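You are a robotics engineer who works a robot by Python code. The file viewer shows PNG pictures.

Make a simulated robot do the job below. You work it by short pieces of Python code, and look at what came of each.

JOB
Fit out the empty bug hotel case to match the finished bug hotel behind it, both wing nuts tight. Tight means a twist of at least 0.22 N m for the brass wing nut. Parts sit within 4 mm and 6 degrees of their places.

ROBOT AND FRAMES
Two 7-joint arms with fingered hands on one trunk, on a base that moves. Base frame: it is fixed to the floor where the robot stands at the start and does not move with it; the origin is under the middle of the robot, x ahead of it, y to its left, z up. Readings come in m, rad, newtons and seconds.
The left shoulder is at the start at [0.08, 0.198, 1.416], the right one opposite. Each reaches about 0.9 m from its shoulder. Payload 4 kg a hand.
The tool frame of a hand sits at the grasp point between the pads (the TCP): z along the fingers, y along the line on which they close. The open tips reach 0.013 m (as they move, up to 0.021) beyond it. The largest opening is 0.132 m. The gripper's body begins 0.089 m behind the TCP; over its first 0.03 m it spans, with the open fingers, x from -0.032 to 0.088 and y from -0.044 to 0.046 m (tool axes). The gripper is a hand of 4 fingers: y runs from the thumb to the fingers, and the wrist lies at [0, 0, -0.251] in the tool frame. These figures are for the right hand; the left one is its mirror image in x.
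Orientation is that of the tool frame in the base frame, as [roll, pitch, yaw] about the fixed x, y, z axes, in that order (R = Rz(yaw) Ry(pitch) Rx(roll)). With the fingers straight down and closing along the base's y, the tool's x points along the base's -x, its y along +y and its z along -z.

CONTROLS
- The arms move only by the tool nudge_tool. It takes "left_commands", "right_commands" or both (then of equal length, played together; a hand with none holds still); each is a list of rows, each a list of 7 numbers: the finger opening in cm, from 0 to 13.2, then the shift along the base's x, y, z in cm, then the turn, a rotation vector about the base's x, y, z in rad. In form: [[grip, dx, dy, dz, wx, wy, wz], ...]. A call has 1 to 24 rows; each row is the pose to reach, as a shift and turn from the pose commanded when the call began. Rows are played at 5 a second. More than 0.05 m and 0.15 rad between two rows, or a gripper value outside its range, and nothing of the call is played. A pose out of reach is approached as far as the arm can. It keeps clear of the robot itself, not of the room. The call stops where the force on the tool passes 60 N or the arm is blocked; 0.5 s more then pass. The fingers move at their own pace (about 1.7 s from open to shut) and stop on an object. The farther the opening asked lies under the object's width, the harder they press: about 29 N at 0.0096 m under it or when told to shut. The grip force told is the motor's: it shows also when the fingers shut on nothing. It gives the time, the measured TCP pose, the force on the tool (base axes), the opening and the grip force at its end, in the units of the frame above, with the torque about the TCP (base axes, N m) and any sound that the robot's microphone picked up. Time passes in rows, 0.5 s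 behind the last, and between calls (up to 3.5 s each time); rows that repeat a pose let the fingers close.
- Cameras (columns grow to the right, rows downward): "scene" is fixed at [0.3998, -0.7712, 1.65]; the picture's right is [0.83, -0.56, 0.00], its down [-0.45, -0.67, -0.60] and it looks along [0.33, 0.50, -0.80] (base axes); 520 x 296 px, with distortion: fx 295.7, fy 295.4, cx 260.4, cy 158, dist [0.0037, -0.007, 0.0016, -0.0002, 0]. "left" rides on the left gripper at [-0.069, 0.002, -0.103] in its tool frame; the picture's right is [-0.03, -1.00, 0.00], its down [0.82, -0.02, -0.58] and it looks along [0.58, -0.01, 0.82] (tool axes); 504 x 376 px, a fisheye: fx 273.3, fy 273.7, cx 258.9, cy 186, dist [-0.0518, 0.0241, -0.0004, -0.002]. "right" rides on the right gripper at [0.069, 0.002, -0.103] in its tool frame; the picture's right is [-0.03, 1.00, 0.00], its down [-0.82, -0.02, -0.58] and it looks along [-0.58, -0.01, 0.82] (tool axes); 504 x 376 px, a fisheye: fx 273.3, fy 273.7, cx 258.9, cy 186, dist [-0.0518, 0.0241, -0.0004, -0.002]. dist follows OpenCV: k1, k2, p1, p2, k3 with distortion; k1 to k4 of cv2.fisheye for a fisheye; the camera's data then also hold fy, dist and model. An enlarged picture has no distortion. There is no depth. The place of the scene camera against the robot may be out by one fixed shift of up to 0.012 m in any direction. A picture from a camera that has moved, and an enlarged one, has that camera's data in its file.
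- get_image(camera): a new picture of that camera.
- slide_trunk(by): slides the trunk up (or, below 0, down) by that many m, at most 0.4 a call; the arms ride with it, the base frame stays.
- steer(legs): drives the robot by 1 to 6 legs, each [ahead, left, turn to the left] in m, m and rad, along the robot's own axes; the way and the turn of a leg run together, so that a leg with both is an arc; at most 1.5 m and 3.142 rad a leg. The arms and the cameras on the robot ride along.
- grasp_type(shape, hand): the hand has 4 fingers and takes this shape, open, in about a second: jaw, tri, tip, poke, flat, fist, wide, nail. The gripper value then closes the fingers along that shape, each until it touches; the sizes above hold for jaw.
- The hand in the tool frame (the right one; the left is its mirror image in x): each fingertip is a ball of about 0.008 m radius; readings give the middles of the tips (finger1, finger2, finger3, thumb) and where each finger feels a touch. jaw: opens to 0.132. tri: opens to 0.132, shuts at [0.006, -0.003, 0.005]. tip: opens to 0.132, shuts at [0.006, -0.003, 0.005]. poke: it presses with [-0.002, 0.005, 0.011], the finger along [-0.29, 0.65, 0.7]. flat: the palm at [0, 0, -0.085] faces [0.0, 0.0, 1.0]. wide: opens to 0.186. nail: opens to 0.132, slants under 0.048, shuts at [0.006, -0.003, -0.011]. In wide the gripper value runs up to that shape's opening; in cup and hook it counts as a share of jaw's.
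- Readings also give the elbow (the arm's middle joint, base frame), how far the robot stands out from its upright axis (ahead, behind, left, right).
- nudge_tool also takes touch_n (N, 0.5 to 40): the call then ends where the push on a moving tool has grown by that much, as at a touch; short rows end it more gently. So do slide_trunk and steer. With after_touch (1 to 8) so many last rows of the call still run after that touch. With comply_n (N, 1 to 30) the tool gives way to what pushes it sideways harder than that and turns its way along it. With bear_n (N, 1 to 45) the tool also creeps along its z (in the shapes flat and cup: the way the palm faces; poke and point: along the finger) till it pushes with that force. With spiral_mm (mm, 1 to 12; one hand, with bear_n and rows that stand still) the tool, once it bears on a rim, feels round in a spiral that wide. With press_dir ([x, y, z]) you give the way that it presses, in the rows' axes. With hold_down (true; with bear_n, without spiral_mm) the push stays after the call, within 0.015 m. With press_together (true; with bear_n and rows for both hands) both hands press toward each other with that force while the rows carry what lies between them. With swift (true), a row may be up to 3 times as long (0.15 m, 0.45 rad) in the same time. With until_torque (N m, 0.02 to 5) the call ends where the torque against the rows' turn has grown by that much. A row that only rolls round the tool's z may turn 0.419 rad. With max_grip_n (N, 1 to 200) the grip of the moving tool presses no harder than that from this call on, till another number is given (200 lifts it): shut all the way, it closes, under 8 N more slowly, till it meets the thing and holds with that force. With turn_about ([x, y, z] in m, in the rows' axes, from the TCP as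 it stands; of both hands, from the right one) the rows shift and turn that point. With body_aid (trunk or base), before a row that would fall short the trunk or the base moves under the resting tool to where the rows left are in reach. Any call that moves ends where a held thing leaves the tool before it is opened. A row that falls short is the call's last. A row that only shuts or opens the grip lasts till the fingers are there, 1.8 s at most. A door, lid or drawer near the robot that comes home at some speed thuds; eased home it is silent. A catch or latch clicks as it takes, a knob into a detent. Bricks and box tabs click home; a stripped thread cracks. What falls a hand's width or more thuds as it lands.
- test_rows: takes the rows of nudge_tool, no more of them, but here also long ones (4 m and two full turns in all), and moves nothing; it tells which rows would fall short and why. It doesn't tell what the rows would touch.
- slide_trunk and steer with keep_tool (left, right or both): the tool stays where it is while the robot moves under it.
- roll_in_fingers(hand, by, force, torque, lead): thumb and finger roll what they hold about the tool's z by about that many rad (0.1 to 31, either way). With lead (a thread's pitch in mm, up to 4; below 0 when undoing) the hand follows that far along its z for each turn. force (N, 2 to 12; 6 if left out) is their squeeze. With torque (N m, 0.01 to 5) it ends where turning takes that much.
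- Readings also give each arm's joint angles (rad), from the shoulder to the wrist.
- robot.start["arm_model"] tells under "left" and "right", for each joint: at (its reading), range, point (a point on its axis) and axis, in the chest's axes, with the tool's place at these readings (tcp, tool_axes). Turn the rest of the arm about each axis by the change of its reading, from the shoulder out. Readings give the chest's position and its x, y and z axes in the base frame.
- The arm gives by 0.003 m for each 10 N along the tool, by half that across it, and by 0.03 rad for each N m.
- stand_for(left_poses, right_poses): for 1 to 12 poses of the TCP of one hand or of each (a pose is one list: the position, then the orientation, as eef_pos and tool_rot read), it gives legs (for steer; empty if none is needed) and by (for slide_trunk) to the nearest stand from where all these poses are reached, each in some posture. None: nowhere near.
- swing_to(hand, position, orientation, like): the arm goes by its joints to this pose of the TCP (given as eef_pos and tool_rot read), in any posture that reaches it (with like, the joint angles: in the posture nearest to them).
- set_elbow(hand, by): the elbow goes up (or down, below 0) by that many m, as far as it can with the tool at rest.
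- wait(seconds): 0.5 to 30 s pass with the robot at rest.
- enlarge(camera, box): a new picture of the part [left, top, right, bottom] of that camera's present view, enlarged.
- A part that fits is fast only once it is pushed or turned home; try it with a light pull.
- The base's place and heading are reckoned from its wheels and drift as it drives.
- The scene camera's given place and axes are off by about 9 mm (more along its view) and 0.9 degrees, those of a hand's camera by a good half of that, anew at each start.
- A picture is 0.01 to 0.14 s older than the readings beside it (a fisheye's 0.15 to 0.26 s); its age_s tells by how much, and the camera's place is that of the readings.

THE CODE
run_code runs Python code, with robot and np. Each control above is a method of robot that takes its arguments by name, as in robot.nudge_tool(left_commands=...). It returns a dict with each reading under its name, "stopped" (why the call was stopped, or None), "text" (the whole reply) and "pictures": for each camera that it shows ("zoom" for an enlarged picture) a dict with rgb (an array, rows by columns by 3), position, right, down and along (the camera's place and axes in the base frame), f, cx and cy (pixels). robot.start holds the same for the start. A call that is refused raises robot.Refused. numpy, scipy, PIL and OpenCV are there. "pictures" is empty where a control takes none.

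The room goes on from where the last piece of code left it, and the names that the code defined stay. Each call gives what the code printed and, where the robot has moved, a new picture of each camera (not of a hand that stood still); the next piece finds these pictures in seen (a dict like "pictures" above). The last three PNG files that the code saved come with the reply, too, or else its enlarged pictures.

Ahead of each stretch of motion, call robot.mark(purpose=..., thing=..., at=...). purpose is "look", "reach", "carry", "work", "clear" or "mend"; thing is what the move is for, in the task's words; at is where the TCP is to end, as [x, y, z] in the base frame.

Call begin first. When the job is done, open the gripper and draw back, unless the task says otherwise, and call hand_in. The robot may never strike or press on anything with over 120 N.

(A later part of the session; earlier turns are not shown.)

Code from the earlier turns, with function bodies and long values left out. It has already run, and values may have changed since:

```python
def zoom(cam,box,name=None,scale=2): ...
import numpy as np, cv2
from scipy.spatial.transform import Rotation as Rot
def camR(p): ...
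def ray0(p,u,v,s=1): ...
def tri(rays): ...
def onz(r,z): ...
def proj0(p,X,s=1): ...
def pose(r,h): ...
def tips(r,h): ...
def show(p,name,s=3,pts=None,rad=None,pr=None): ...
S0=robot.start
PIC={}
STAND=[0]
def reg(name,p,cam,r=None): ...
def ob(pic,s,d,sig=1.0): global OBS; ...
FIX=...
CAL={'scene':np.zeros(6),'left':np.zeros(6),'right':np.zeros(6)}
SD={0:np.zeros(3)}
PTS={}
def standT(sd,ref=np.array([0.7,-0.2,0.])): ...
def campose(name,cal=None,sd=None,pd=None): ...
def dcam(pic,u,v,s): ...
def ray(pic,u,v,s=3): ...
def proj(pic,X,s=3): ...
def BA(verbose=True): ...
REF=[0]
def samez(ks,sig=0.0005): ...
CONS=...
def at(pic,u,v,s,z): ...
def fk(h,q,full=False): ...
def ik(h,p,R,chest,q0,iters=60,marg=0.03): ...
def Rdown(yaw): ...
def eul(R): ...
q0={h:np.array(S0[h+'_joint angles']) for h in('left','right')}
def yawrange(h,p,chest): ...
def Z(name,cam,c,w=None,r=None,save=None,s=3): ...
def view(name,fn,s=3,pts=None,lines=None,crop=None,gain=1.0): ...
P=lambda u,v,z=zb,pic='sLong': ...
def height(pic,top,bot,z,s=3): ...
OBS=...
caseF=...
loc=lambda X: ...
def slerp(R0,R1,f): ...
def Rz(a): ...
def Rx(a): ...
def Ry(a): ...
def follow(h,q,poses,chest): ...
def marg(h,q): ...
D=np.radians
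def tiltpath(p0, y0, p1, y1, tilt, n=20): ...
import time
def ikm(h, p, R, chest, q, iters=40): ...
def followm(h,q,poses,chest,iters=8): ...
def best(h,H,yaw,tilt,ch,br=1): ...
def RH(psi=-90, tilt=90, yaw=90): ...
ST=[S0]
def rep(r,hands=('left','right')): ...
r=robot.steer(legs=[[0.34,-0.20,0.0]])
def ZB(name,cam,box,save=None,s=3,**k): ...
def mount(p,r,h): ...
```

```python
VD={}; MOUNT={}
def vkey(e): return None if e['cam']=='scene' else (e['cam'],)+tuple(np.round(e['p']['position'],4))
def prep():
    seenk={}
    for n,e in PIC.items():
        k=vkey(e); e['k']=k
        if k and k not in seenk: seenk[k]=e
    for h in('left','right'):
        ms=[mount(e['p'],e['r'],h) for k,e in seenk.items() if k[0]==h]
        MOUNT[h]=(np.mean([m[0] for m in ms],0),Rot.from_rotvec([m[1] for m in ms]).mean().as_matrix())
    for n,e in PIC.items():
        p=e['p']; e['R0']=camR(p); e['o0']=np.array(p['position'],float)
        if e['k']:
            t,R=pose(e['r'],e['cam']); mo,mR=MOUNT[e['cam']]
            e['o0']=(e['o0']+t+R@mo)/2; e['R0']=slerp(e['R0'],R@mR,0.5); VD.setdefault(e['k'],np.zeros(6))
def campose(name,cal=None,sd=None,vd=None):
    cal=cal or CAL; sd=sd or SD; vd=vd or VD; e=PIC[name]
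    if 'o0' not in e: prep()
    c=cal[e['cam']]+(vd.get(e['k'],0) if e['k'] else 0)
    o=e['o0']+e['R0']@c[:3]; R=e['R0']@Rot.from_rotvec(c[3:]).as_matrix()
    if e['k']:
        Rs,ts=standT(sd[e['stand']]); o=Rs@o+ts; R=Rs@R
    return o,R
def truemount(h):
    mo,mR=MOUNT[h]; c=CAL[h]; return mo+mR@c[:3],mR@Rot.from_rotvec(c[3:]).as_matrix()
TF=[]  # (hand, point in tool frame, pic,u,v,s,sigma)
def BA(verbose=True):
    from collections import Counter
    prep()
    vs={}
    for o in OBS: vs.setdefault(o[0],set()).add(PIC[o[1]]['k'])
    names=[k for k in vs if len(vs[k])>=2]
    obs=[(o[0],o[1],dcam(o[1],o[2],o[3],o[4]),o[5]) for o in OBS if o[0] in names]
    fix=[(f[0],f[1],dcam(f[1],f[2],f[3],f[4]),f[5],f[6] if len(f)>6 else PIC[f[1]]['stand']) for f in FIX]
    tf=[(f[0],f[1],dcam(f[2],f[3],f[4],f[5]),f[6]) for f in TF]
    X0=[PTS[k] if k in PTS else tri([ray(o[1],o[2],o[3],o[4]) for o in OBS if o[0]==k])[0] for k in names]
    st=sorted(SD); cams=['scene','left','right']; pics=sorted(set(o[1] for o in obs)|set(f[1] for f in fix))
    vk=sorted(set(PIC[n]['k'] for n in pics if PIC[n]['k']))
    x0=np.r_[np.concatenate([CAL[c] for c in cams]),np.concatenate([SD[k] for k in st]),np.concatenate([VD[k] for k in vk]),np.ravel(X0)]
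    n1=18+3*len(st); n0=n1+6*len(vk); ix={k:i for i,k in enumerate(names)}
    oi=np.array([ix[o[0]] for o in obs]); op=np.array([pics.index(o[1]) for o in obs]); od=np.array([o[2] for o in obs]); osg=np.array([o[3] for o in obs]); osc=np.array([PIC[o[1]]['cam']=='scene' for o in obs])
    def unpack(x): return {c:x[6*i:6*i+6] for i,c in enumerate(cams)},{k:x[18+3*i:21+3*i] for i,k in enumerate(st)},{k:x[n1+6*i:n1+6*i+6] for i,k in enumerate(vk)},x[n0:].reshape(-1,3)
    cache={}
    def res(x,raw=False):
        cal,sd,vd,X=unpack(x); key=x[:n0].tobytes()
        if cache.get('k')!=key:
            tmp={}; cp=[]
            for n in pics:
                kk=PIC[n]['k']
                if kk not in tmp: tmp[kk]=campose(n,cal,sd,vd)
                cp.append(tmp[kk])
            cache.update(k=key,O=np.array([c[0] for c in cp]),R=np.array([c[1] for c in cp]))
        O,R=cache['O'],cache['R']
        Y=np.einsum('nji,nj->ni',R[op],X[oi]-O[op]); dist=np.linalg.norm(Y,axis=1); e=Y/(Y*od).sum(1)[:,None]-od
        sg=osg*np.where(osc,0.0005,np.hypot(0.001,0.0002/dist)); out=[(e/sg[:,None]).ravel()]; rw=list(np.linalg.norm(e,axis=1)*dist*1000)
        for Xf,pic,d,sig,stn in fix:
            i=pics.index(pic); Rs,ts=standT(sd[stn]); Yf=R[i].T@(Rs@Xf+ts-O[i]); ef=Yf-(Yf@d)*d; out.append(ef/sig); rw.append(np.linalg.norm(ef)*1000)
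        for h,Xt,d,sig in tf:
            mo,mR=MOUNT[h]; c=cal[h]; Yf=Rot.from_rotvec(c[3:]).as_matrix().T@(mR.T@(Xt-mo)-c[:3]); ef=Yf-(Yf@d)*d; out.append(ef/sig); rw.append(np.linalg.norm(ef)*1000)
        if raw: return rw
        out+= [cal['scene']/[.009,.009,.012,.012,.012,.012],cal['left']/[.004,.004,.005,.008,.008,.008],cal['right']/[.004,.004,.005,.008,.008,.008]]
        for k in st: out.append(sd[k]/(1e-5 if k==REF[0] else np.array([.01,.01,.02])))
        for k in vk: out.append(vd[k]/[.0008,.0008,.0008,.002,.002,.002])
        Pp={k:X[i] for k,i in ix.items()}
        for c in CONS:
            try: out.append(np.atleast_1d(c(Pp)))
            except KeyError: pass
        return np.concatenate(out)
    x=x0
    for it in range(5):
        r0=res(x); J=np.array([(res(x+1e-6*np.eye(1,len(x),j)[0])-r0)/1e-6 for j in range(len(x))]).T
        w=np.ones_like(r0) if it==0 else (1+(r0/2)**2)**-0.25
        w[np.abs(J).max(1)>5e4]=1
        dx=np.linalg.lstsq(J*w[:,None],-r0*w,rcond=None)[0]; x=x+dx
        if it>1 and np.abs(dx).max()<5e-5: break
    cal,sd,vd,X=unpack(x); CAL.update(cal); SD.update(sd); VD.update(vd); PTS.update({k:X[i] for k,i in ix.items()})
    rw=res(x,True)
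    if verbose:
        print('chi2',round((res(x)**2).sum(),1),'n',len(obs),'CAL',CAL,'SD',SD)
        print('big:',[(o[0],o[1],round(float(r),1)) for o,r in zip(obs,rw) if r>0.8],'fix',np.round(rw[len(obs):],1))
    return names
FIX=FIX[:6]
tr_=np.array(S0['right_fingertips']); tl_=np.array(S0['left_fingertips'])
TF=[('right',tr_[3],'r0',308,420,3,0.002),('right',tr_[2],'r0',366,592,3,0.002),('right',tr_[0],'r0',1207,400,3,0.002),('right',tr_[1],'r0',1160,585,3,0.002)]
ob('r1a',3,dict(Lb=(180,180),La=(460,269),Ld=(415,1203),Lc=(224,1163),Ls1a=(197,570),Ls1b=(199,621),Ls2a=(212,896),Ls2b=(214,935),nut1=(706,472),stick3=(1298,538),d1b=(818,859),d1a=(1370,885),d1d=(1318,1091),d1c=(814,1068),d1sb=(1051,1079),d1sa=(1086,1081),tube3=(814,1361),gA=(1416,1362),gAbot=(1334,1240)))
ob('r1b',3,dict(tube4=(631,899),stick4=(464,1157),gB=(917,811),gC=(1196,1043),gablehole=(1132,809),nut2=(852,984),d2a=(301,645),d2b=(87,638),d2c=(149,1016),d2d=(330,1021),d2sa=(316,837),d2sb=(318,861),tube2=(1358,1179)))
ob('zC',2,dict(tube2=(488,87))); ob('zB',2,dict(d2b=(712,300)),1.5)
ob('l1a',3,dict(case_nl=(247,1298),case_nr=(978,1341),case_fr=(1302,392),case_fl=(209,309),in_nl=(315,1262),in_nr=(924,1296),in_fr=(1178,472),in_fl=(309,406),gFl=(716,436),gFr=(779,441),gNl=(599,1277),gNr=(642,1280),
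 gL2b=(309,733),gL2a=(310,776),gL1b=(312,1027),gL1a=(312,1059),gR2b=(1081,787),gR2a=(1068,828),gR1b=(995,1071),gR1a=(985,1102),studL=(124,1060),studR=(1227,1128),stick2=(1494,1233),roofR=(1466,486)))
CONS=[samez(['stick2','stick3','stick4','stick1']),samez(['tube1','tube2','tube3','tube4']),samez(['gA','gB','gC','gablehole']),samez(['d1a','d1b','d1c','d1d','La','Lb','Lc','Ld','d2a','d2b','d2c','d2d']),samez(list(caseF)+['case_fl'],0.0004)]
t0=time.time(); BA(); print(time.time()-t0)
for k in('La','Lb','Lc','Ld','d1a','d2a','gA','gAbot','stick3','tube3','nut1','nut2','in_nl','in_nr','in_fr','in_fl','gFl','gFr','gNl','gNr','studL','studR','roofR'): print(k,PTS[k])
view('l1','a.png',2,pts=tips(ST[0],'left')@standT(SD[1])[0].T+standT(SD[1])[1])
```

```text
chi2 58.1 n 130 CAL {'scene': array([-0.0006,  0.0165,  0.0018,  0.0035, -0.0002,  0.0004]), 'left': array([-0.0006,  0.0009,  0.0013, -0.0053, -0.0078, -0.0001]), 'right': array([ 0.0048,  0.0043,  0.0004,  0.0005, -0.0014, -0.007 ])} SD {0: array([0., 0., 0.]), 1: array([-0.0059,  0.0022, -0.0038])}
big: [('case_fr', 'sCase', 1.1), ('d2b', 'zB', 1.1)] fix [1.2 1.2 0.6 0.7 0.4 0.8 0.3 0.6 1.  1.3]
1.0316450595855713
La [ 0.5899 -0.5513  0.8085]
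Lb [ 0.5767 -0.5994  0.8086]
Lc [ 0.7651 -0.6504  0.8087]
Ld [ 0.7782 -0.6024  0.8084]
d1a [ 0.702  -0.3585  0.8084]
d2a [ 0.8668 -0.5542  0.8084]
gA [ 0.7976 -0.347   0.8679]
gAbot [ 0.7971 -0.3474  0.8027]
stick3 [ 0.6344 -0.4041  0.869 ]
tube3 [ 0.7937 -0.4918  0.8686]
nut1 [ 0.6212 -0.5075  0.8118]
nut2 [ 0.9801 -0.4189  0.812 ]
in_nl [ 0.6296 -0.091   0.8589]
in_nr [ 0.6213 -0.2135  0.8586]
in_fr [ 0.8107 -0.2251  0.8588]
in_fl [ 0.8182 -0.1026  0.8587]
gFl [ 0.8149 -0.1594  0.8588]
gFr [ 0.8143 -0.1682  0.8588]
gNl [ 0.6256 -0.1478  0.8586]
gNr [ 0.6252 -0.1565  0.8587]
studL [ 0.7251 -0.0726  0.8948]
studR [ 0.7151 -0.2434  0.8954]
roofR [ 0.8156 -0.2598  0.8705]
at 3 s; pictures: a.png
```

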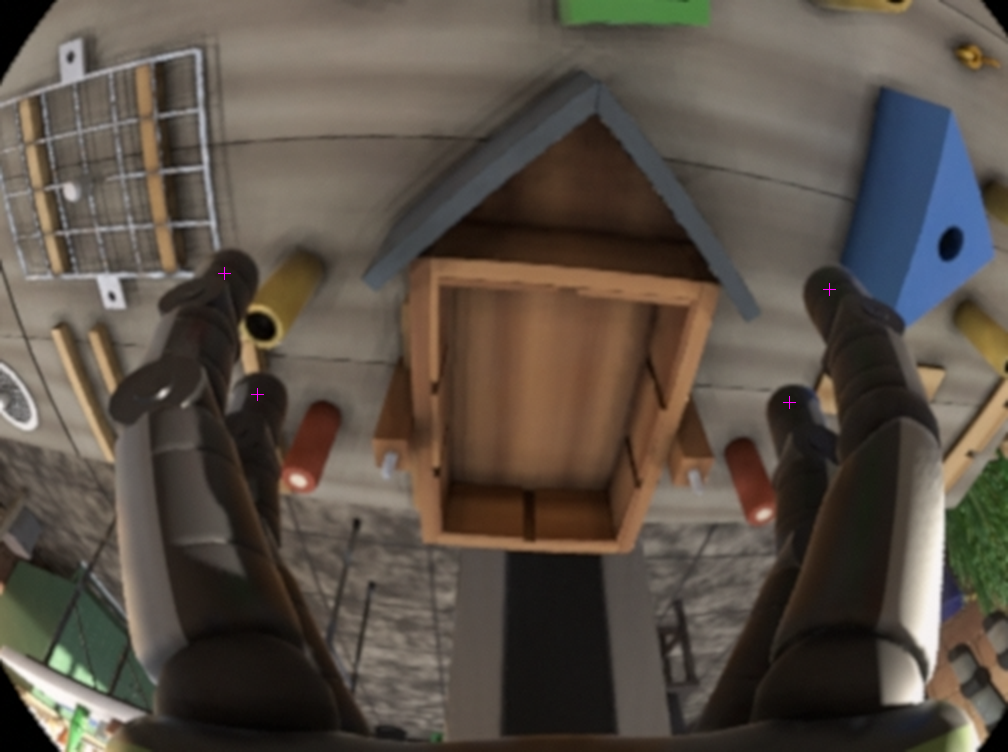

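```python
from scipy.ndimage import gaussian_filter1d
def W2S(p,R=None):
    Rs,ts=standT(SD[STAND[0]]); q=Rs.T@(np.array(p,float)-ts); return q if R is None else (q,Rs.T@R)
def S2W(p,R=None):
    Rs,ts=standT(SD[STAND[0]]); q=Rs@np.array(p,float)+ts; return q if R is None else (q,Rs@R)
GR={'left':13.2,'right':13.2}; CMD={}
def cur(h): return CMD[h] if h in CMD else pose(ST[0],h)     # stand frame
def curW(h): return S2W(*cur(h))
def ang(A,B): return np.linalg.norm(Rot.from_matrix(B@A.T).as_rotvec())
def dense(h,wps,v=0.045,w=0.14,smooth=0.7):
    p,R=cur(h); g=GR[h]; Ps=[p];Rs=[R];Gs=[g];T=[0.]
    for wp in wps:
        p1,R1=W2S(wp[0],wp[1]); g1=wp[2] if len(wp)>2 and wp[2] is not None else g; vv=wp[3] if len(wp)>3 else v
        dur=max(np.linalg.norm(p1-p)/vv,ang(R,R1)/w,0.05); n=max(2,int(dur*10))
        rv=Rot.from_matrix(R1@R.T).as_rotvec()
        for f in np.arange(1,n+1)/n:
            Ps.append(p+(p1-p)*f); Rs.append(Rot.from_rotvec(rv*f).as_matrix()@R); Gs.append(g+(g1-g)*f); T.append(T[-1]+dur/n)
        p,R,g=p1,R1,g1
    T=np.array(T); Q=Rot.from_matrix(np.array(Rs)).as_quat()
    for i in range(1,len(Q)):
        if Q[i]@Q[i-1]<0: Q[i]*=-1
    A=np.c_[Ps,Q,Gs]; pad=2*smooth
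    tt=np.arange(-pad-2,T[-1]+pad+2,0.05); B=np.array([np.interp(tt,T,A[:,j]) for j in range(8)]).T
    if smooth>0: B=gaussian_filter1d(B,smooth/0.05,axis=0,mode='nearest',truncate=2.0)
    return tt,B,-pad*0.6,T[-1]+pad*0.6,A[-1]
def torows(h,dn,n):
    tt,B,t0,t1,last=dn; p0,R0=cur(h); rows=[]; prev=np.zeros(3)
    for i,t in enumerate(np.linspace(t0,t1,n+1)[1:]):
        b=last if i==n-1 else np.array([np.interp(t,tt,B[:,j]) for j in range(8)])
        rv=Rot.from_matrix(Rot.from_quat(b[3:7]).as_matrix()@R0.T).as_rotvec(); a=np.linalg.norm(rv)
        if a>1e-6:
            alt=rv*(a-2*np.pi)/a
            if np.linalg.norm(alt-prev)<np.linalg.norm(rv-prev): rv=alt
        prev=rv; rows.append([float(np.clip(b[7],0,13.2))]+[float(x) for x in (b[:3]-p0)*100]+[float(x) for x in rv])
    return rows
def plan(left=None,right=None,n=None,hold=0,**k):
    W={h:w for h,w in(('left',left),('right',right)) if w}
    dn={h:dense(h,w,**k) for h,w in W.items()}
    need=int(np.ceil(max(d[3]-d[2] for d in dn.values()))); n=max(n or 0,need,1)
    rows={h:torows(h,d,n) for h,d in dn.items()}
    for h in rows: rows[h]+=[rows[h][-1]]*hold
    return rows
def test(rows):
    n=len(next(iter(rows.values()))); idx=list(range(n)) if n<=24 else sorted(set(np.linspace(0,n-1,24).round().astype(int)))
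    t=robot.test_rows(**{h+'_commands':[r[i] for i in idx] for h,r in rows.items()}); return t['text']
def play(rows,quiet=False,**k):
    n=len(next(iter(rows.values()))); parts=int(np.ceil(n/24)); cuts=np.linspace(0,n,parts+1).round().astype(int)
    base={h:cur(h) for h in rows}
    for a,b in zip(cuts[:-1],cuts[1:]):
        cmd={}
        for h,r in rows.items():
            rr=np.array(r[a:b],float)
            if a>0:
                o=np.array(r[a-1]); rr[:,1:4]-=o[1:4]; rr[:,4:]=(Rot.from_rotvec(rr[:,4:])*Rot.from_rotvec(o[4:]).inv()).as_rotvec()
            cmd[h+'_commands']=rr.tolist()
        res=robot.nudge_tool(**cmd,**k); ST[0]=res
        if res['stopped']: break
    for h,r in rows.items():
        l=np.array(r[-1]); GR[h]=l[0]; p0,R0=base[h]; tgt=(p0+l[1:4]/100,Rot.from_rotvec(l[4:]).as_matrix()@R0); pm,Rm=pose(res,h)
        if res['stopped'] or 'bear_n' in k or 'comply_n' in k or np.linalg.norm(pm-tgt[0])>0.005: CMD.pop(h,None)
        else: CMD[h]=tgt
        if not quiet: print(h,'meas-cmd mm',np.round((pm-tgt[0])*1000,1),'deg',np.round(np.degrees(Rot.from_matrix(Rm@tgt[1].T).as_rotvec()),2))
    if not quiet: rep(res,list(rows))
    return res
def go(left=None,right=None,n=None,hold=0,opt={},**k):
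    rows=plan(left,right,n,hold,**k); return play(rows,**opt)
def azim(v): return np.arctan2(v[1],v[0])
def unit(v): v=np.array(v,float); return v/np.linalg.norm(v)
UP=np.array([0,0,1.]); ZT=0.802
cL=(PTS['La']+PTS['Lb']+PTS['Lc']+PTS['Ld'])/4; eL=unit((PTS['Lc']+PTS['Ld']-PTS['La']-PTS['Lb'])*[1,1,0]); yawL=azim(eL)
gp=cL-0.066*eL; print(cL,np.degrees(yawL),gp)
H=np.array([0.79,-0.26,1.00]); YH=D(70); eH=np.array([np.cos(YH),np.sin(YH),0]); nH=np.array([np.sin(YH),-np.cos(YH),0])
LW=H+0.10*eH+0.0095*nH+[0,0,0.09]
rows=plan(left=[(LW,Rdown(YH),3.0)],right=[([gp[0]+0.02,gp[1]+0.02,0.93],Rdown(yawL*0.8),7.5),([gp[0],gp[1],0.865],Rdown(yawL),6.4)])
print(len(rows['left']),test(rows))
```

```text
[ 0.6775 -0.6009  0.8085] -15.182294514966538 [ 0.6138 -0.5836  0.8085]
11 every row is in reach
left fingertips at the last pose, as now bent (base frame): [[0.772, -0.128, 1.087], [0.76, -0.162, 1.087], [0.899, -0.212, 1.087], [0.911, -0.178, 1.087]]
right fingertips at the last pose, as now bent (base frame): [[0.621, -0.509, 0.86], [0.655, -0.518, 0.86], [0.617, -0.661, 0.861], [0.582, -0.652, 0.861]]
at 3 s; pictures: scene
```

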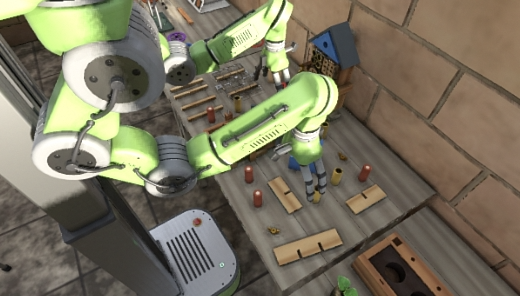

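```python
robot.mark(purpose='reach',thing='long divider',at=[float(x) for x in W2S([gp[0],gp[1],ZT+0.013])])
r=play(rows)
print(r['right_fingertips'],r['left_fingertips'])
ZB('r2a','right',[130,10,390,220],'a.png',2); ZB('l2a','left',[110,0,420,250],'b.png',3,gain=1.2)
```

```text
left meas-cmd mm [-3.6 -0.5  1.3] deg [ 0.31 -0.33  0.18]
right meas-cmd mm [-2.8  1.2  1.8] deg [-0.04 -0.05  0.26]
t 6.4 stopped: None
left [ 0.8353 -0.1715  1.0913] rpy [-179.8    0.4 -109.6] F [-1.1, -0.1, 0.4] T [0.0, 0.02, 0.0] w 0.03 gf 0.1 q [-0.39 -0.07  1.31  0.83  1.82  2.88 -1.28]
right [ 0.6183 -0.5849  0.8668] rpy [180.    0.1 165.3] F [0.3, -0.2, 0.2] T [0.01, 0.0, 0.01] w 0.0636 gf 0.0 q [ 0.76 -0.51  0.55  1.69  2.4   2.15  0.32]
["left joints allow a turn about the tool's z of: [2.094, -4.189]", "right joints allow a turn about the tool's z of: [2.618, -1.745]"]
[[0.0185, 0.0397, 0.0047], [-0.0184, 0.0398, 0.005], [-0.0181, -0.0403, 0.0049], [0.0181, -0.0401, 0.0044]] [[-0.0185, 0.0211, 0.006], [0.0181, 0.0217, 0.0058], [0.0185, -0.022, 0.0057], [-0.0174, -0.023, 0.0043]]
at 6 s; pictures: scene, right, left, a.png, b.png
```

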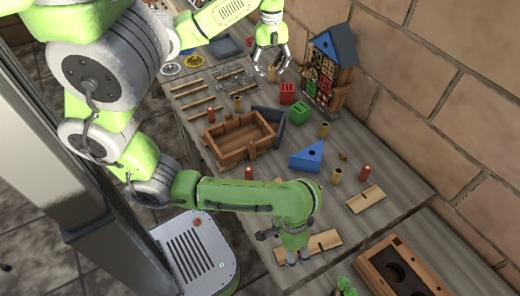

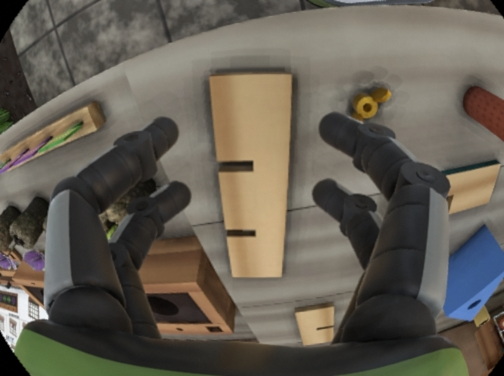

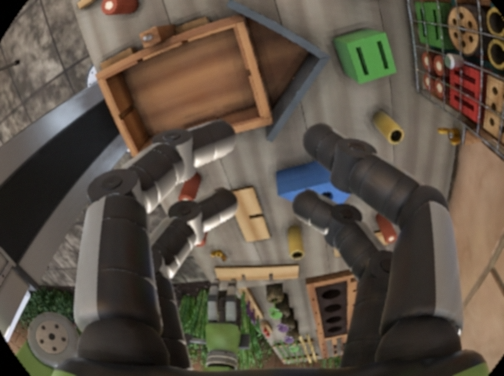

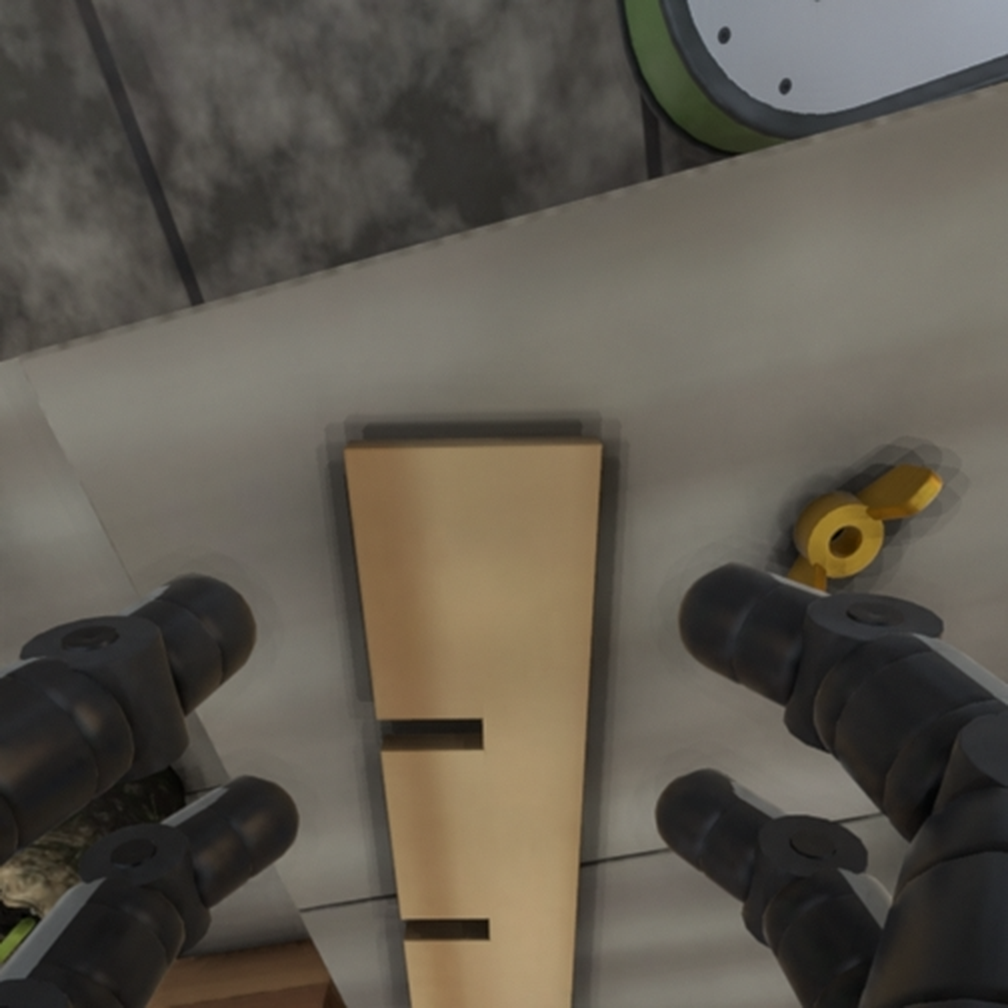

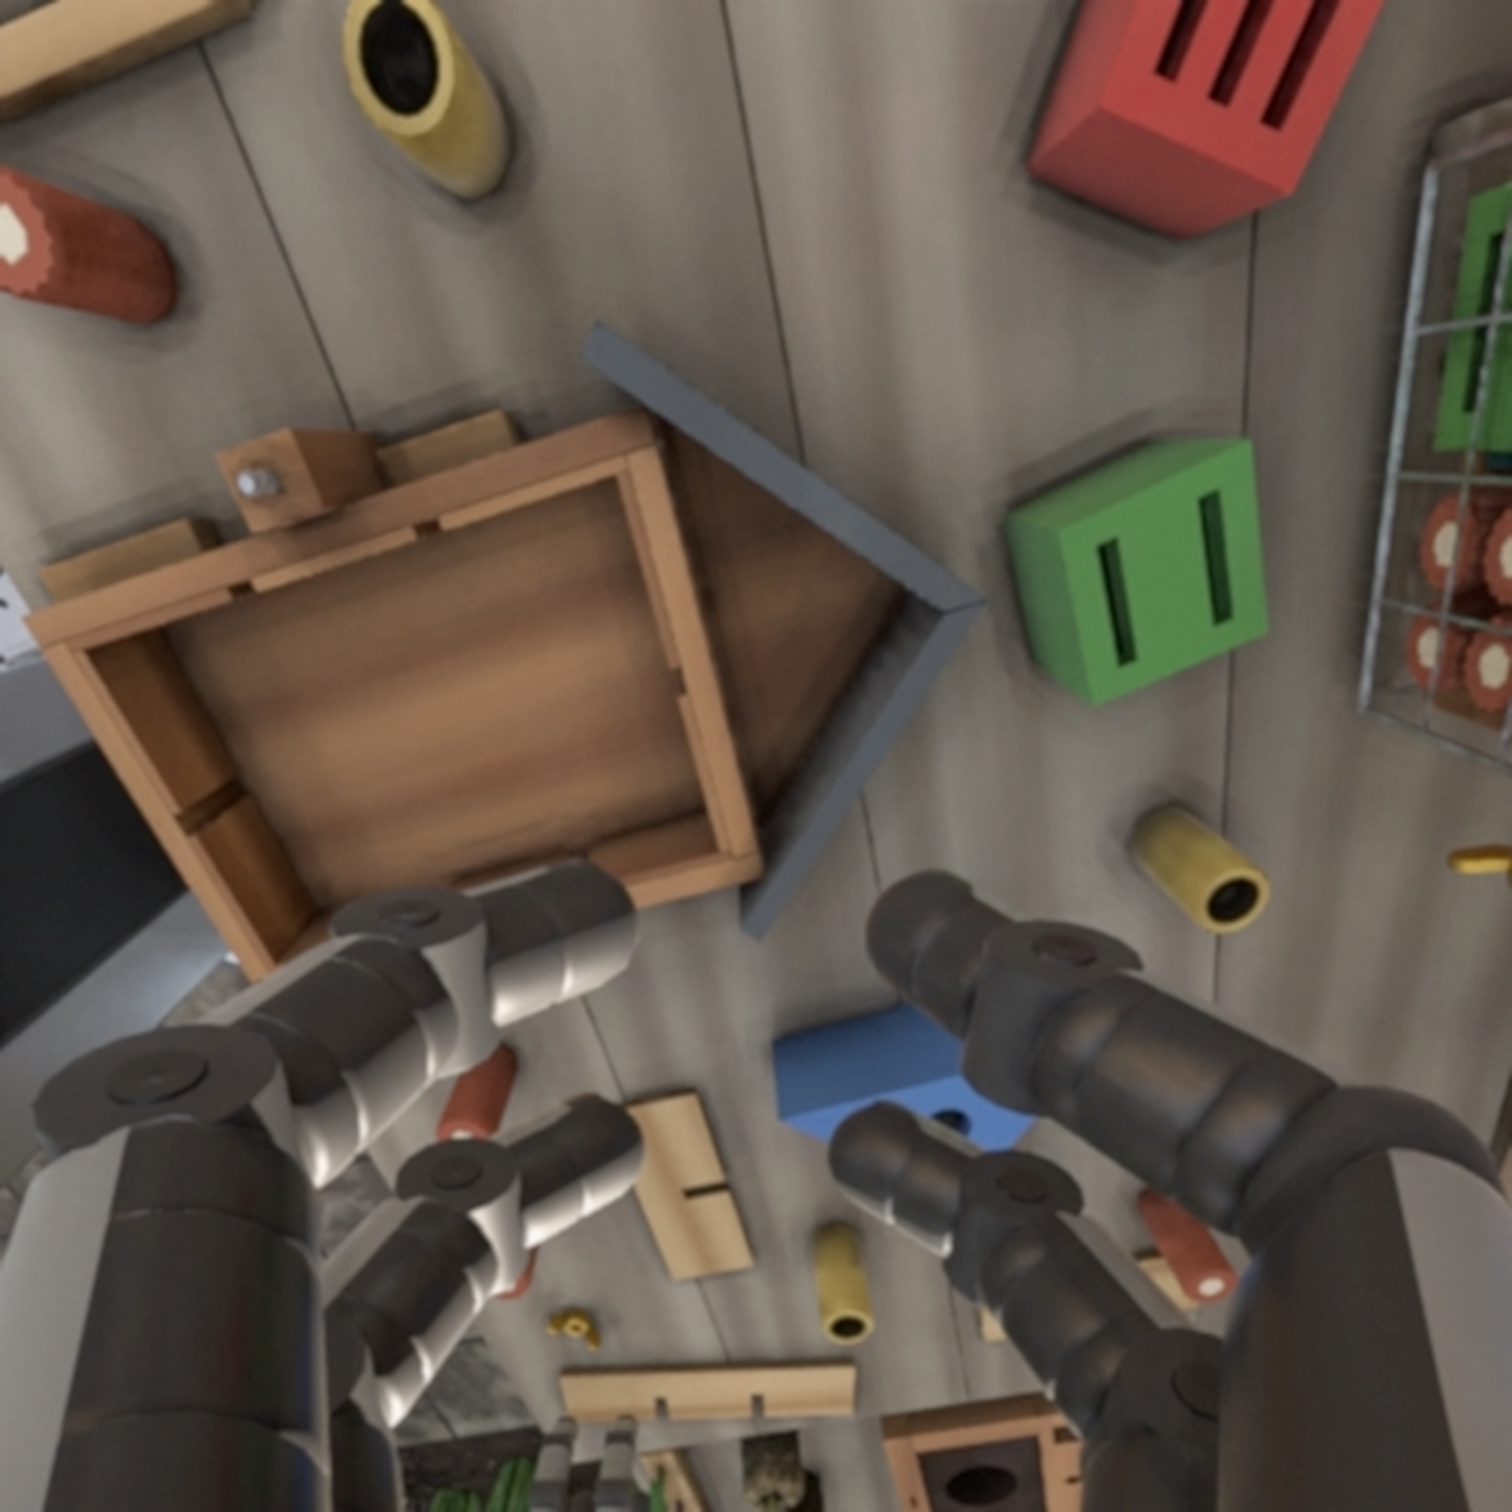

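```python
ob('r2a',2,dict(Lb=(344,448),La=(601,445),Ls1a=(376,719),Ls1b=(382,750),Ls2a=(401,919),Ls2b=(404,939),nut1=(845,541)))
ob('l2a',3,dict(case_nl=(25,618),in_nl=(88,653),in_fl=(617,475),in_fr=(718,853),case_fr=(762,877),studL=(252,483),roofapex=(987,601),roofR=(758,940),tube1=(400,52),tube2=(1233,900),tube3=(847,1325),stick4=(1212,1286),nut1=(575,1327),
  gr1=(1251,438),gr2=(1268,632),gr3=(1096,704),gr4=(1060,532),red4=(1104,108),red3=(1293,193),gNl=(175,817),gNr=(188,836),gFl=(670,668),gFr=(678,697),d1b=(674,1278),d1c=(752,1265),d1d=(696,1093),Lb=(565,1418),Lc=(855,1412),Ld=(854,1364),La=(561,1373),gA=(779,1119)),1.3)
ob('zA',3,dict(gr1=(537,665),gr2=(650,751),gr3=(533,823),gr4=(419,735),red1=(312,471),red2=(461,473),red3=(467,574),red4=(308,572),blk1=(190,247),blk2=(333,254),blk3=(327,342),blk4=(180,334)))
ob('zE',3,dict(tube1=(1072,523),meshH1=(825,380),meshH2=(1288,213),knob=(1056,258),stick1=(713,666)))
OBS=[o for o in OBS if not(o[0]=='stick1' and o[1]=='zD')]
r=ST[0]; tr2=np.array(r['right_fingertips']); tl2=np.array(r['left_fingertips'])
def toolray(h,pic,u,v,s):
    mo,mR=truemount(h); return mo,mR@dcam(pic,u,v,s)
def onx(rr,x): return rr[0]+rr[1]*(x-rr[0][0])/rr[1][0]
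BA()
for nm,uv in dict(dipL=(412,912),pipL=(158,1078),dipR=(1065,948),pipOut=(35,1105),dipOut=(332,925),dipOutR=(1142,962)).items(): print(nm,onx(toolray('left','l2a',*uv,3),-0.028))
for nm,uv in dict(dipL=(92,637),dipR=(872,612),outR=(942,625)).items(): print(nm,onx(toolray('right','r2a',*uv,2),0.028))
for k in('La','Lb','Lc','Ld','gr1','gr2','gr3','gr4','red3','red4','in_nl','in_fr'): print(k,PTS[k])
print({k:np.round(v*1000,1) for k,v in VD.items()})
def tool2px(h,pic,Xt,s):
    mo,mR=truemount(h); q=dict(PIC[pic]['p']); q['position']=mo; q['right'],q['down'],q['along']=mR.T; return proj0(q,Xt,s)
print(tool2px('right','r2a',tr2,2),tool2px('left','l2a',tl2,3))
```

```text
chi2 157.0 n 175 CAL {'scene': array([-0.0032,  0.0155,  0.0002,  0.0022,  0.0029,  0.001 ]), 'left': array([-0.0005, -0.0004,  0.0018, -0.0096, -0.009 ,  0.0017]), 'right': array([ 0.0052,  0.0043,  0.0008, -0.0009, -0.0036, -0.0036])} SD {0: array([0., 0., 0.]), 1: array([-0.0059,  0.0012, -0.0012])}
big: [('roofapex', 'zF', 0.8), ('case_fr', 'sCase', 0.9), ('gFl', 'sCase', 0.8), ('d2b', 'zB', 1.2), ('case_nl', 'l2a', 1.1), ('in_nl', 'l2a', 1.2), ('studL', 'l2a', 0.8), ('red4', 'l2a', 1.0), ('gNl', 'l2a', 1.7), ('gNr', 'l2a', 1.6), ('Lb', 'l2a', 3.4), ('Lc', 'l2a', 2.0), ('La', 'l2a', 1.6), ('red4', 'zA', 1.6)] fix [1.5 1.1 0.9 1.  0.3 0.2 0.2 0.6 1.1 1.7]
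dipL [-0.028   0.034  -0.0143]
pipL [-0.028   0.0452 -0.0447]
dipR [-0.028  -0.0325 -0.0195]
pipOut [-0.028   0.0524 -0.0484]
dipOut [-0.028   0.0412 -0.0177]
dipOutR [-0.028  -0.0392 -0.0222]
dipL [ 0.028  -0.0423 -0.0196]
dipR [ 0.028   0.0499 -0.0173]
outR [ 0.028   0.0562 -0.0214]
La [ 0.5896 -0.5518  0.8083]
Lb [ 0.5761 -0.6     0.8085]
Lc [ 0.765  -0.6517  0.8087]
Ld [ 0.7781 -0.6035  0.8084]
gr1 [ 0.9968 -0.1538  0.8679]
gr2 [ 1.0018 -0.2091  0.8684]
gr3 [ 0.9475 -0.214   0.8684]
gr4 [ 0.9412 -0.1597  0.8689]
red3 [ 1.0063 -0.1028  0.8682]
red4 [ 0.9607 -0.0715  0.8687]
in_nl [ 0.63   -0.0923  0.8596]
in_fr [ 0.8104 -0.226   0.8594]
{('right', np.float64(0.2926), np.float64(-0.281), np.float64(1.1273)): array([ 0.4, -0. ,  0.4,  0.4,  0.8, -0.8]), ('left', np.float64(0.5966), np.float64(0.0609), np.float64(1.09)): array([0., 0., 0., 0., 0., 0.]), ('right', np.float64(0.6373), np.float64(-0.4832), np.float64(1.1249)): array([ 0.2, -0.4, -1.7,  0.1, -0.4,  0.1]), ('left', np.float64(0.9407), np.float64(-0.1418), np.float64(1.0887)): array([-0.1,  0.3, -0. , -0.2, -0. ,  1.3]), ('right', np.float64(0.5509), np.float64(-0.5651), np.float64(0.9711)): array([-0.2,  1.1,  0.8, -1. , -0.4,  0.6]), ('left', np.float64(0.8577), np.float64(-0.1058), np.float64(1.1962)): array([ 0. , -0.3,  0. , -0.3, -0.5, -1.2])}
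[[730.4293 615.8072]
 [700.2655 813.597 ]
 [245.9583 820.5003]
 [195.6883 630.8218]] [[ 569.6361  914.6268]
 [ 583.2259 1138.0405]
 [ 871.2628 1145.991 ]
 [ 914.0736  935.4239]]
at 6 s; pictures: none, as the robot has not moved
```

```python
TF+=[('right',tr2[i],'r2a',*uv,2,0.001) for i,uv in enumerate([(732,617),(700,815),(255,820),(203,625)])]
TF+=[('left',tl2[i],'l2a',*uv,3,0.001) for i,uv in enumerate([(578,922),(592,1143),(880,1152),(925,932)])]
OBS=[o for o in OBS if not(o[1]=='l2a' and o[0] in('Lb','Lc','La','Ld','gNl','gNr'))]
BA(False)
def toolest(pic):
    h=PIC[pic]['cam']; o,R=campose(pic); mo,mR=truemount(h); Rt=R@mR.T; return o-Rt@mo,Rt
def sync(pic):
    h=PIC[pic]['cam']; p,R=W2S(*toolest(pic)); pm,Rm=pose(PIC[pic]['r'],h)
    print('sync',h,'est-meas',np.round((p-pm)*1000,1),np.round(np.degrees(Rot.from_matrix(R@Rm.T).as_rotvec()),2)); CMD[h]=(p,R)
sync('r2a'); sync('l2a')
cL=(PTS['La']+PTS['Lb']+PTS['Lc']+PTS['Ld'])/4; eL=unit((PTS['Lc']+PTS['Ld']-PTS['La']-PTS['Lb'])*[1,1,0]); yawL=azim(eL); gp=cL-0.066*eL
print(gp,curW('right')[0])
r=go(right=[([gp[0],gp[1],0.835],Rdown(yawL),6.0,0.01),([gp[0],gp[1],0.810],Rdown(yawL),6.0,0.004)],smooth=0.3,opt=dict(touch_n=2.5))
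print(r['text'])
```

```text
sync right est-meas [ 1.3 -0.6 -0.2] [-0.04 -0.04 -0.03]
sync left est-meas [ 1.4 -0.2  0.6] [0.01 0.08 0.03]
[ 0.6142 -0.5849  0.8081] [ 0.6141 -0.5844  0.8666]
right meas-cmd mm [ 0.6 -0.2  4.4] deg [ 0.03 -0.01 -0.12]
t 9.6 stopped: stopped in row 11 (right hand): the force on the tool changed by as much as was asked; the commanded pose now lies on the row's line, as far along as the tool got
right [ 0.6202 -0.5862  0.8144] rpy [180.    0.  164.7] F [-0.3, 0.3, 1.3] T [-0.02, 0.01, -0.01] w 0.0605 gf 0.1 q [ 0.76 -0.44  0.43  1.6   2.52  1.94  0.45]
["right joints allow a turn about the tool's z of: [2.443, -3.491]", "stopped in row 11 (right hand): the force on the tool changed by as much as was asked; the commanded pose now lies on the row's line, as far along as the tool got"]
clock: 9.6
left_eef_pos: [0.8358, -0.1718, 1.0911]
left_tool_rot: [-3.138, 0.007, -1.913]
left_force: [-0.1, 1.0, 0.7]
left_wrist_torque: [0.01, 0.01, 0.02]
left_gripper_width: 0.03
left_gripper_force: 0.0
left_shape: jaw
left_fingertips: [[-0.0185, 0.0211, 0.006], [0.0181, 0.0217, 0.0058], [0.0185, -0.022, 0.0057], [-0.0174, -0.023, 0.0043]]
left_joint angles: [-0.387, -0.072, 1.314, 0.827, 1.819, 2.88, -1.276]
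left_elbow: [0.5666, -0.064, 1.2312]
right_eef_pos: [0.6202, -0.5862, 0.8144]
right_tool_rot: [3.141, 0.0, 2.875]
right_force: [-0.3, 0.3, 1.3]
right_wrist_torque: [-0.02, 0.01, -0.01]
right_gripper_width: 0.0605
right_gripper_force: 0.1
right_shape: jaw
right_fingertips: [[0.0179, 0.0384, 0.0044], [-0.018, 0.0382, 0.0046], [-0.0181, -0.0384, 0.0051], [0.0175, -0.0393, 0.0044]]
right_touch: [-, -, [-0.0176, -0.0392, 0.0154], -]
right_joint angles: [0.759, -0.435, 0.426, 1.6, 2.515, 1.936, 0.45]
right_elbow: [0.3962, -0.3752, 1.0934]
right joints allow a turn about the tool's z of: [2.443, -3.491]
trunk travel left (down, up): [-0.827, 0.013]
robot x, y, heading: [0.3411, -0.201, -0.004]
stands out: [0.564, 0.275, 0.285, 0.458]
chest position: [0.3453, -0.204, 1.4162]
chest axes: [[1.0, 0.0014, -0.0018], [-0.0014, 1.0, 0.001], [0.0018, -0.001, 1.0]]
stopped in row 11 (right hand): the force on the tool changed by as much as was asked; the commanded pose now lies on the row's line, as far along as the tool got
at 10 s; pictures: scene, right
```

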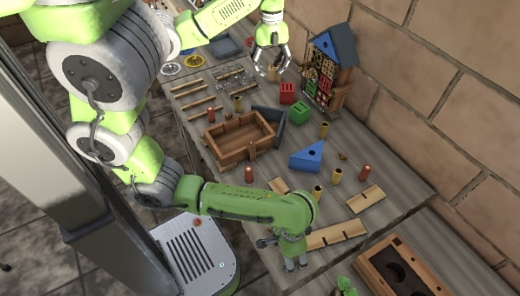

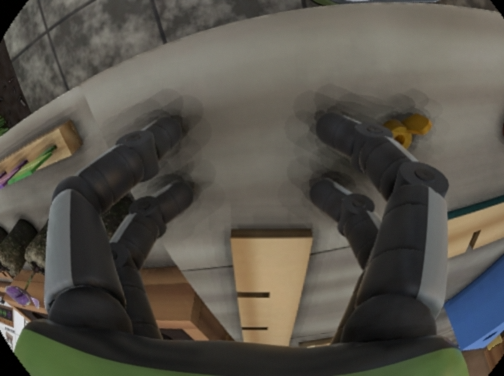

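```python
Z('sLong2','scene',(335,232),110,r=ST[0]); view('sLong2','a.png',3,pts=[PTS[k] for k in('Lc','Ld','d2a','d2b','d2c','d2d','tube3','d1b','d1c')])
ZB('r3a','right',[130,90,400,350],'b.png',2,pts=[PTS['nut1']])
```

```text
at 10 s; pictures: a.png, b.png
```

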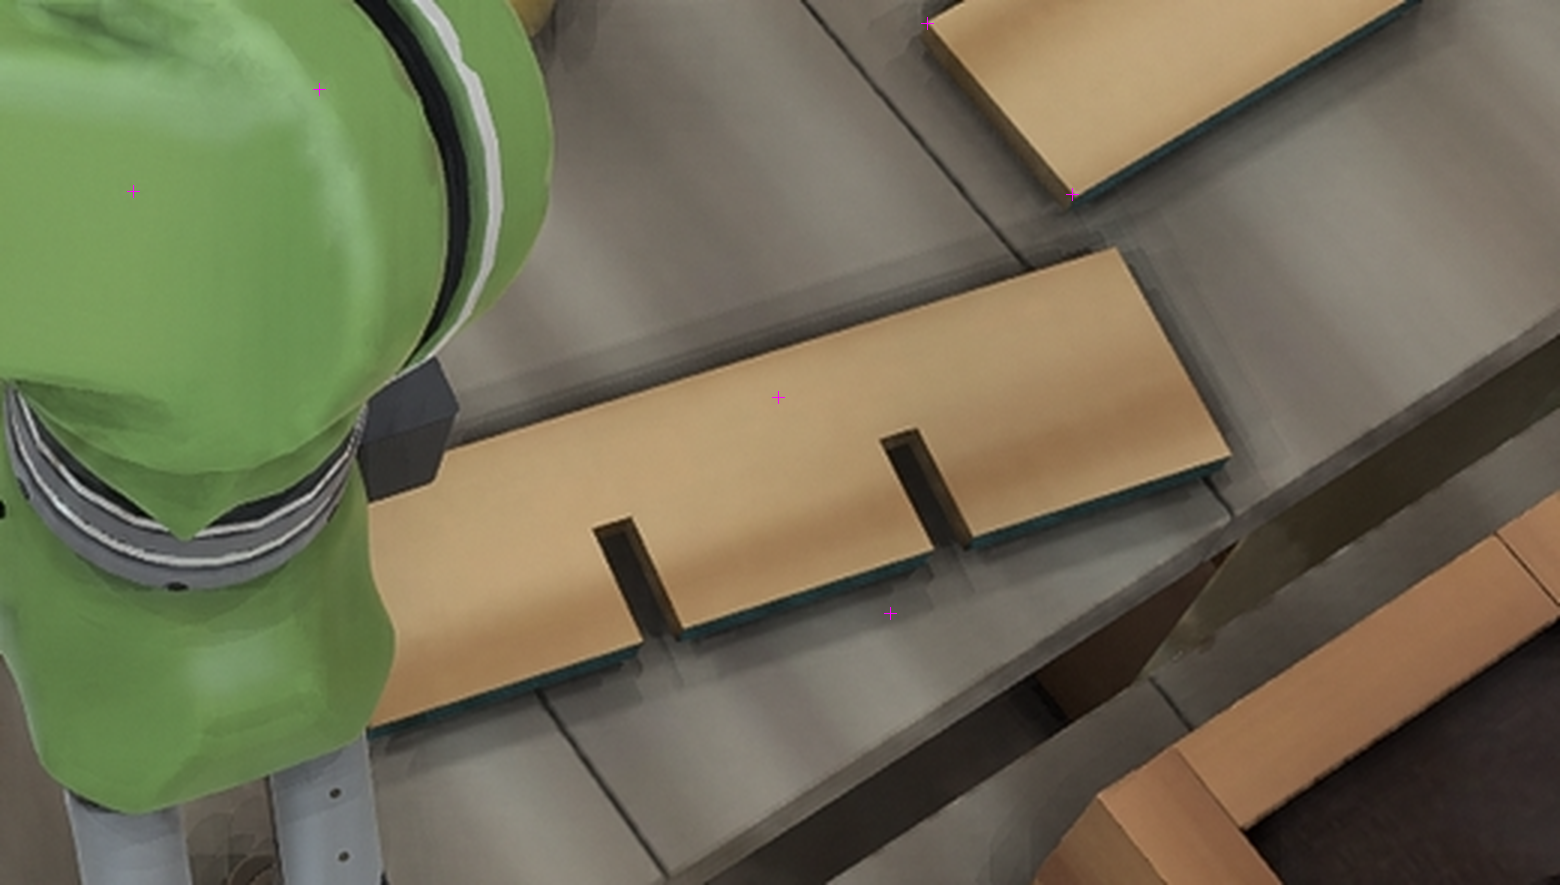

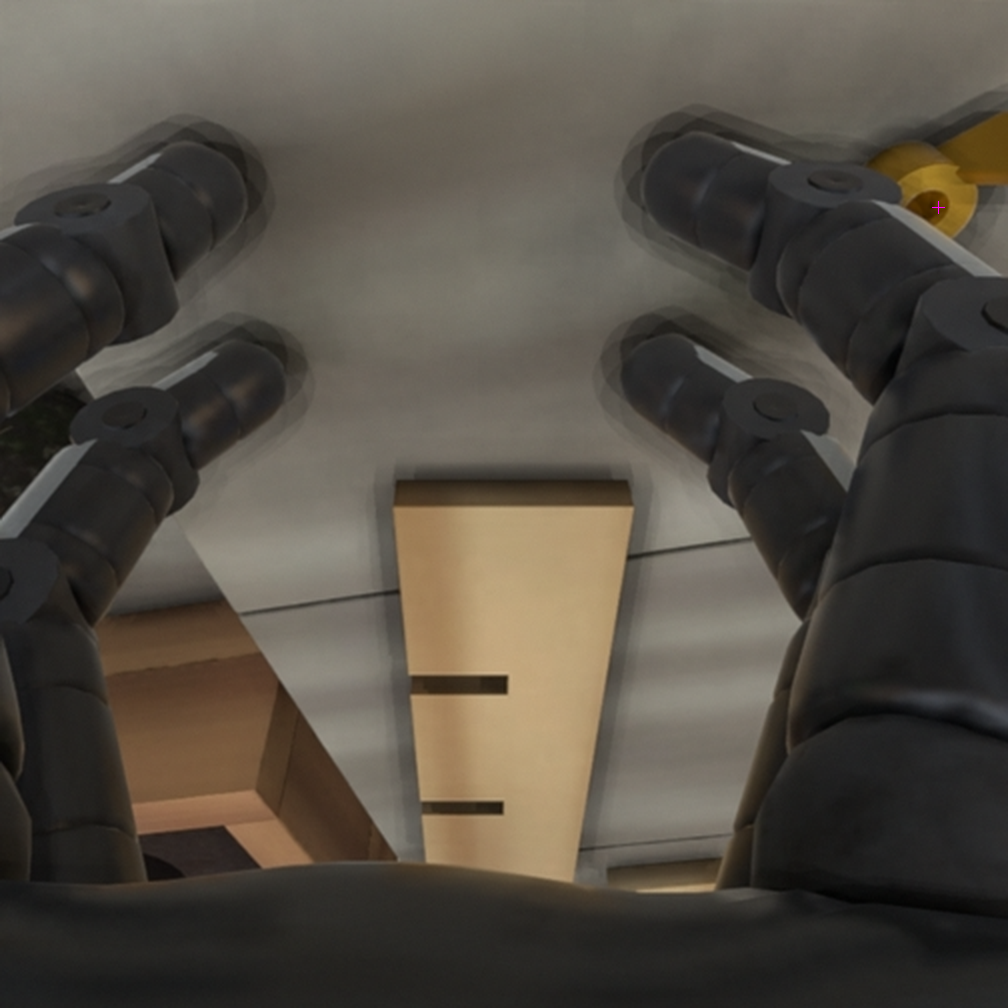

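```python
ob('r3a',2,dict(nut1=(931,207),L2b=(393,505),L2a=(633,505),L2s1a=(411,676),L2s2a=(421,802)))
ob('sLong2',3,dict(L2c=(1230,455),L2d=(1116,247),L2s1a=(643,643),L2s2a=(933,548),d2b=(1078,196),d2a=(928,25)))
OBS=[o for o in OBS if not(o[0]=='d2b' and o[1]=='zB') and not (o[0]=='d2a' and o[1]=='sLong2')]
BA(); sync('r3a')
zb=PTS['La'][2]
A_=at('r3a',633,505,2,zb);B_=at('r3a',393,505,2,zb);C_=at('sLong2',1230,455,3,zb);D_=at('sLong2',1116,247,3,zb)
print(A_,B_,C_,D_,np.linalg.norm(A_-D_),np.linalg.norm(A_-B_),PTS['L2s1a'],PTS['L2s2a'])
print('thick',height('r3a',(512,505),(512,481),zb,2))
eL=unit(C_+D_-A_-B_); yawL=azim(eL); gp=(A_+B_)/2+0.032*eL; print(np.degrees(yawL),gp)
```

```text
chi2 114.0 n 174 CAL {'scene': array([-0.0018,  0.0161, -0.0009,  0.0028,  0.0021,  0.0003]), 'left': array([-0.0016, -0.0004,  0.0014, -0.0072, -0.0087,  0.0006]), 'right': array([ 0.0048,  0.0041,  0.0004, -0.0005, -0.0031, -0.0051])} SD {0: array([0., 0., 0.]), 1: array([-0.0046,  0.0011, -0.0013])}
big: [('roofapex', 'zF', 0.9), ('case_fr', 'sCase', 0.9), ('gFl', 'sCase', 0.9), ('in_fl', 'sCase', 0.9), ('in_nl', 'l2a', 0.8), ('in_fr', 'l2a', 0.9), ('roofR', 'l2a', 0.9), ('red4', 'l2a', 1.0), ('red4', 'zA', 1.6)] fix [1.8 1.6 0.9 1.1 0.1 0.2 0.6 0.7 0.9 1.6 0.1 0.4 1.  1.  0.6 0.5 0.7 0.9]
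sync right est-meas [0.2 0.3 0.6] [0.02 0.01 0.01]
[ 0.6761 -0.5641  0.8077] [ 0.6619 -0.612   0.8077] [ 0.8496 -0.6666  0.8077] [ 0.864  -0.619   0.8077] 0.19576082036560247 0.0499297615431392 [ 0.7195 -0.6284  0.8087] [ 0.7825 -0.6472  0.8088]
thick 0.0070227473286599285
-16.25625736986202 [ 0.6997 -0.597   0.8077]
at 10 s; pictures: none, as the robot has not moved
```

```python
ZT=0.8005
def mark(purpose,thing,p): robot.mark(purpose=purpose,thing=thing,at=[float(x) for x in W2S(p)])
mark('mend','long divider',[gp[0],gp[1],ZT+0.014])
p,R=curW('right')
r=go(right=[(p+[0.008,0,0.018],R,6.2),([gp[0]-0.01,gp[1]+0.002,0.834],Rdown(yawL),6.2),([gp[0],gp[1],0.824],Rdown(yawL),6.0,0.012)],v=0.03,smooth=0.5,opt=dict(quiet=True))
r=go(right=[([gp[0],gp[1],0.809],Rdown(yawL),6.0,0.003)],smooth=0,opt=dict(touch_n=3))
print(r.get('right_touch'),r['right_fingertips'])
```

```text
right meas-cmd mm [-1.1 -0.1  5.4] deg [ 0.04  0.05 -0.35]
t 12.5 stopped: stopped in row 4 (right hand): the force on the tool changed by as much as was asked; the commanded pose now lies on the row's line, as far along as the tool got
right [ 0.7038 -0.5982  0.8144] rpy [-180.    -0.1  163.5] F [-0.5, -0.1, 1.0] T [-0.01, -0.01, -0.06] w 0.0608 gf 0.1 q [ 0.62 -0.19  0.39  1.4   2.51  1.95  0.61]
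["right joints allow a turn about the tool's z of: [2.269, -3.665]", "stopped in row 4 (right hand): the force on the tool changed by as much as was asked; the commanded pose now lies on the row's line, as far along as the tool got"]
[None, [-0.0197, 0.0382, 0.0151], None, None] [[0.0179, 0.0384, 0.0044], [-0.018, 0.0382, 0.0046], [-0.0181, -0.0384, 0.0051], [0.0175, -0.0393, 0.0044]]
at 13 s; pictures: scene, right
```

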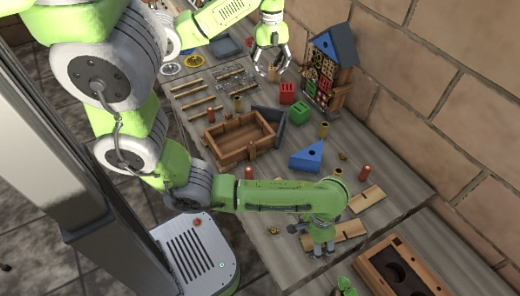

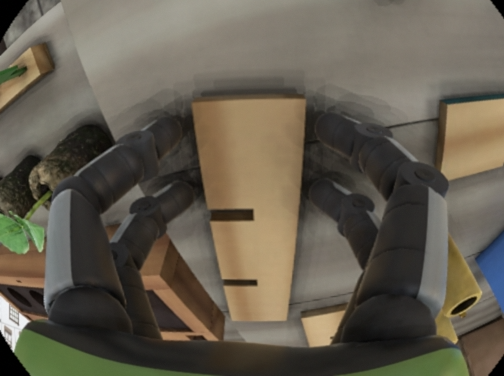

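```python
def grip(h,g,n=2,pre=0,**k):
    rows=[[GR[h],0,0,0,0,0,0]]*pre+[[g,0,0,0,0,0,0]]*n
    r=robot.nudge_tool(**{h+'_commands':rows},**k); GR[h]=g; ST[0]=r
    if 'bear_n' in k or 'comply_n' in k or r['stopped']: CMD.pop(h,None)
    rep(r,[h]); print('tips',r[h+'_fingertips'],'touch',r.get(h+'_touch')); return r
mark('reach','long divider',[gp[0],gp[1],ZT+0.014])
r=grip('right',3.8,n=2,pre=1,max_grip_n=12,bear_n=5)
ZB('r4a','right',[130,70,380,330],'a.png',2)
```

```text
t 14.0 stopped: None
right [ 0.7046 -0.598   0.8192] rpy [-179.8    0.2  163.5] F [1.7, 1.6, 11.5] T [-0.04, 0.01, -0.01] w 0.0403 gf 9.0 q [ 0.61 -0.19  0.39  1.4   2.5   1.95  0.61]
["right joints allow a turn about the tool's z of: [2.269, -3.665]"]
tips [[0.0174, 0.0253, 0.0043], [-0.0179, 0.0255, 0.0041], [-0.018, -0.0272, 0.0042], [0.0176, -0.0239, 0.0022]] touch [[0.0167, 0.0229, 0.0117], [-0.0192, 0.0223, 0.0113], [-0.0178, -0.0249, 0.0113], [0.0194, -0.0257, 0.011]]
at 14 s; pictures: scene, right, a.png
```

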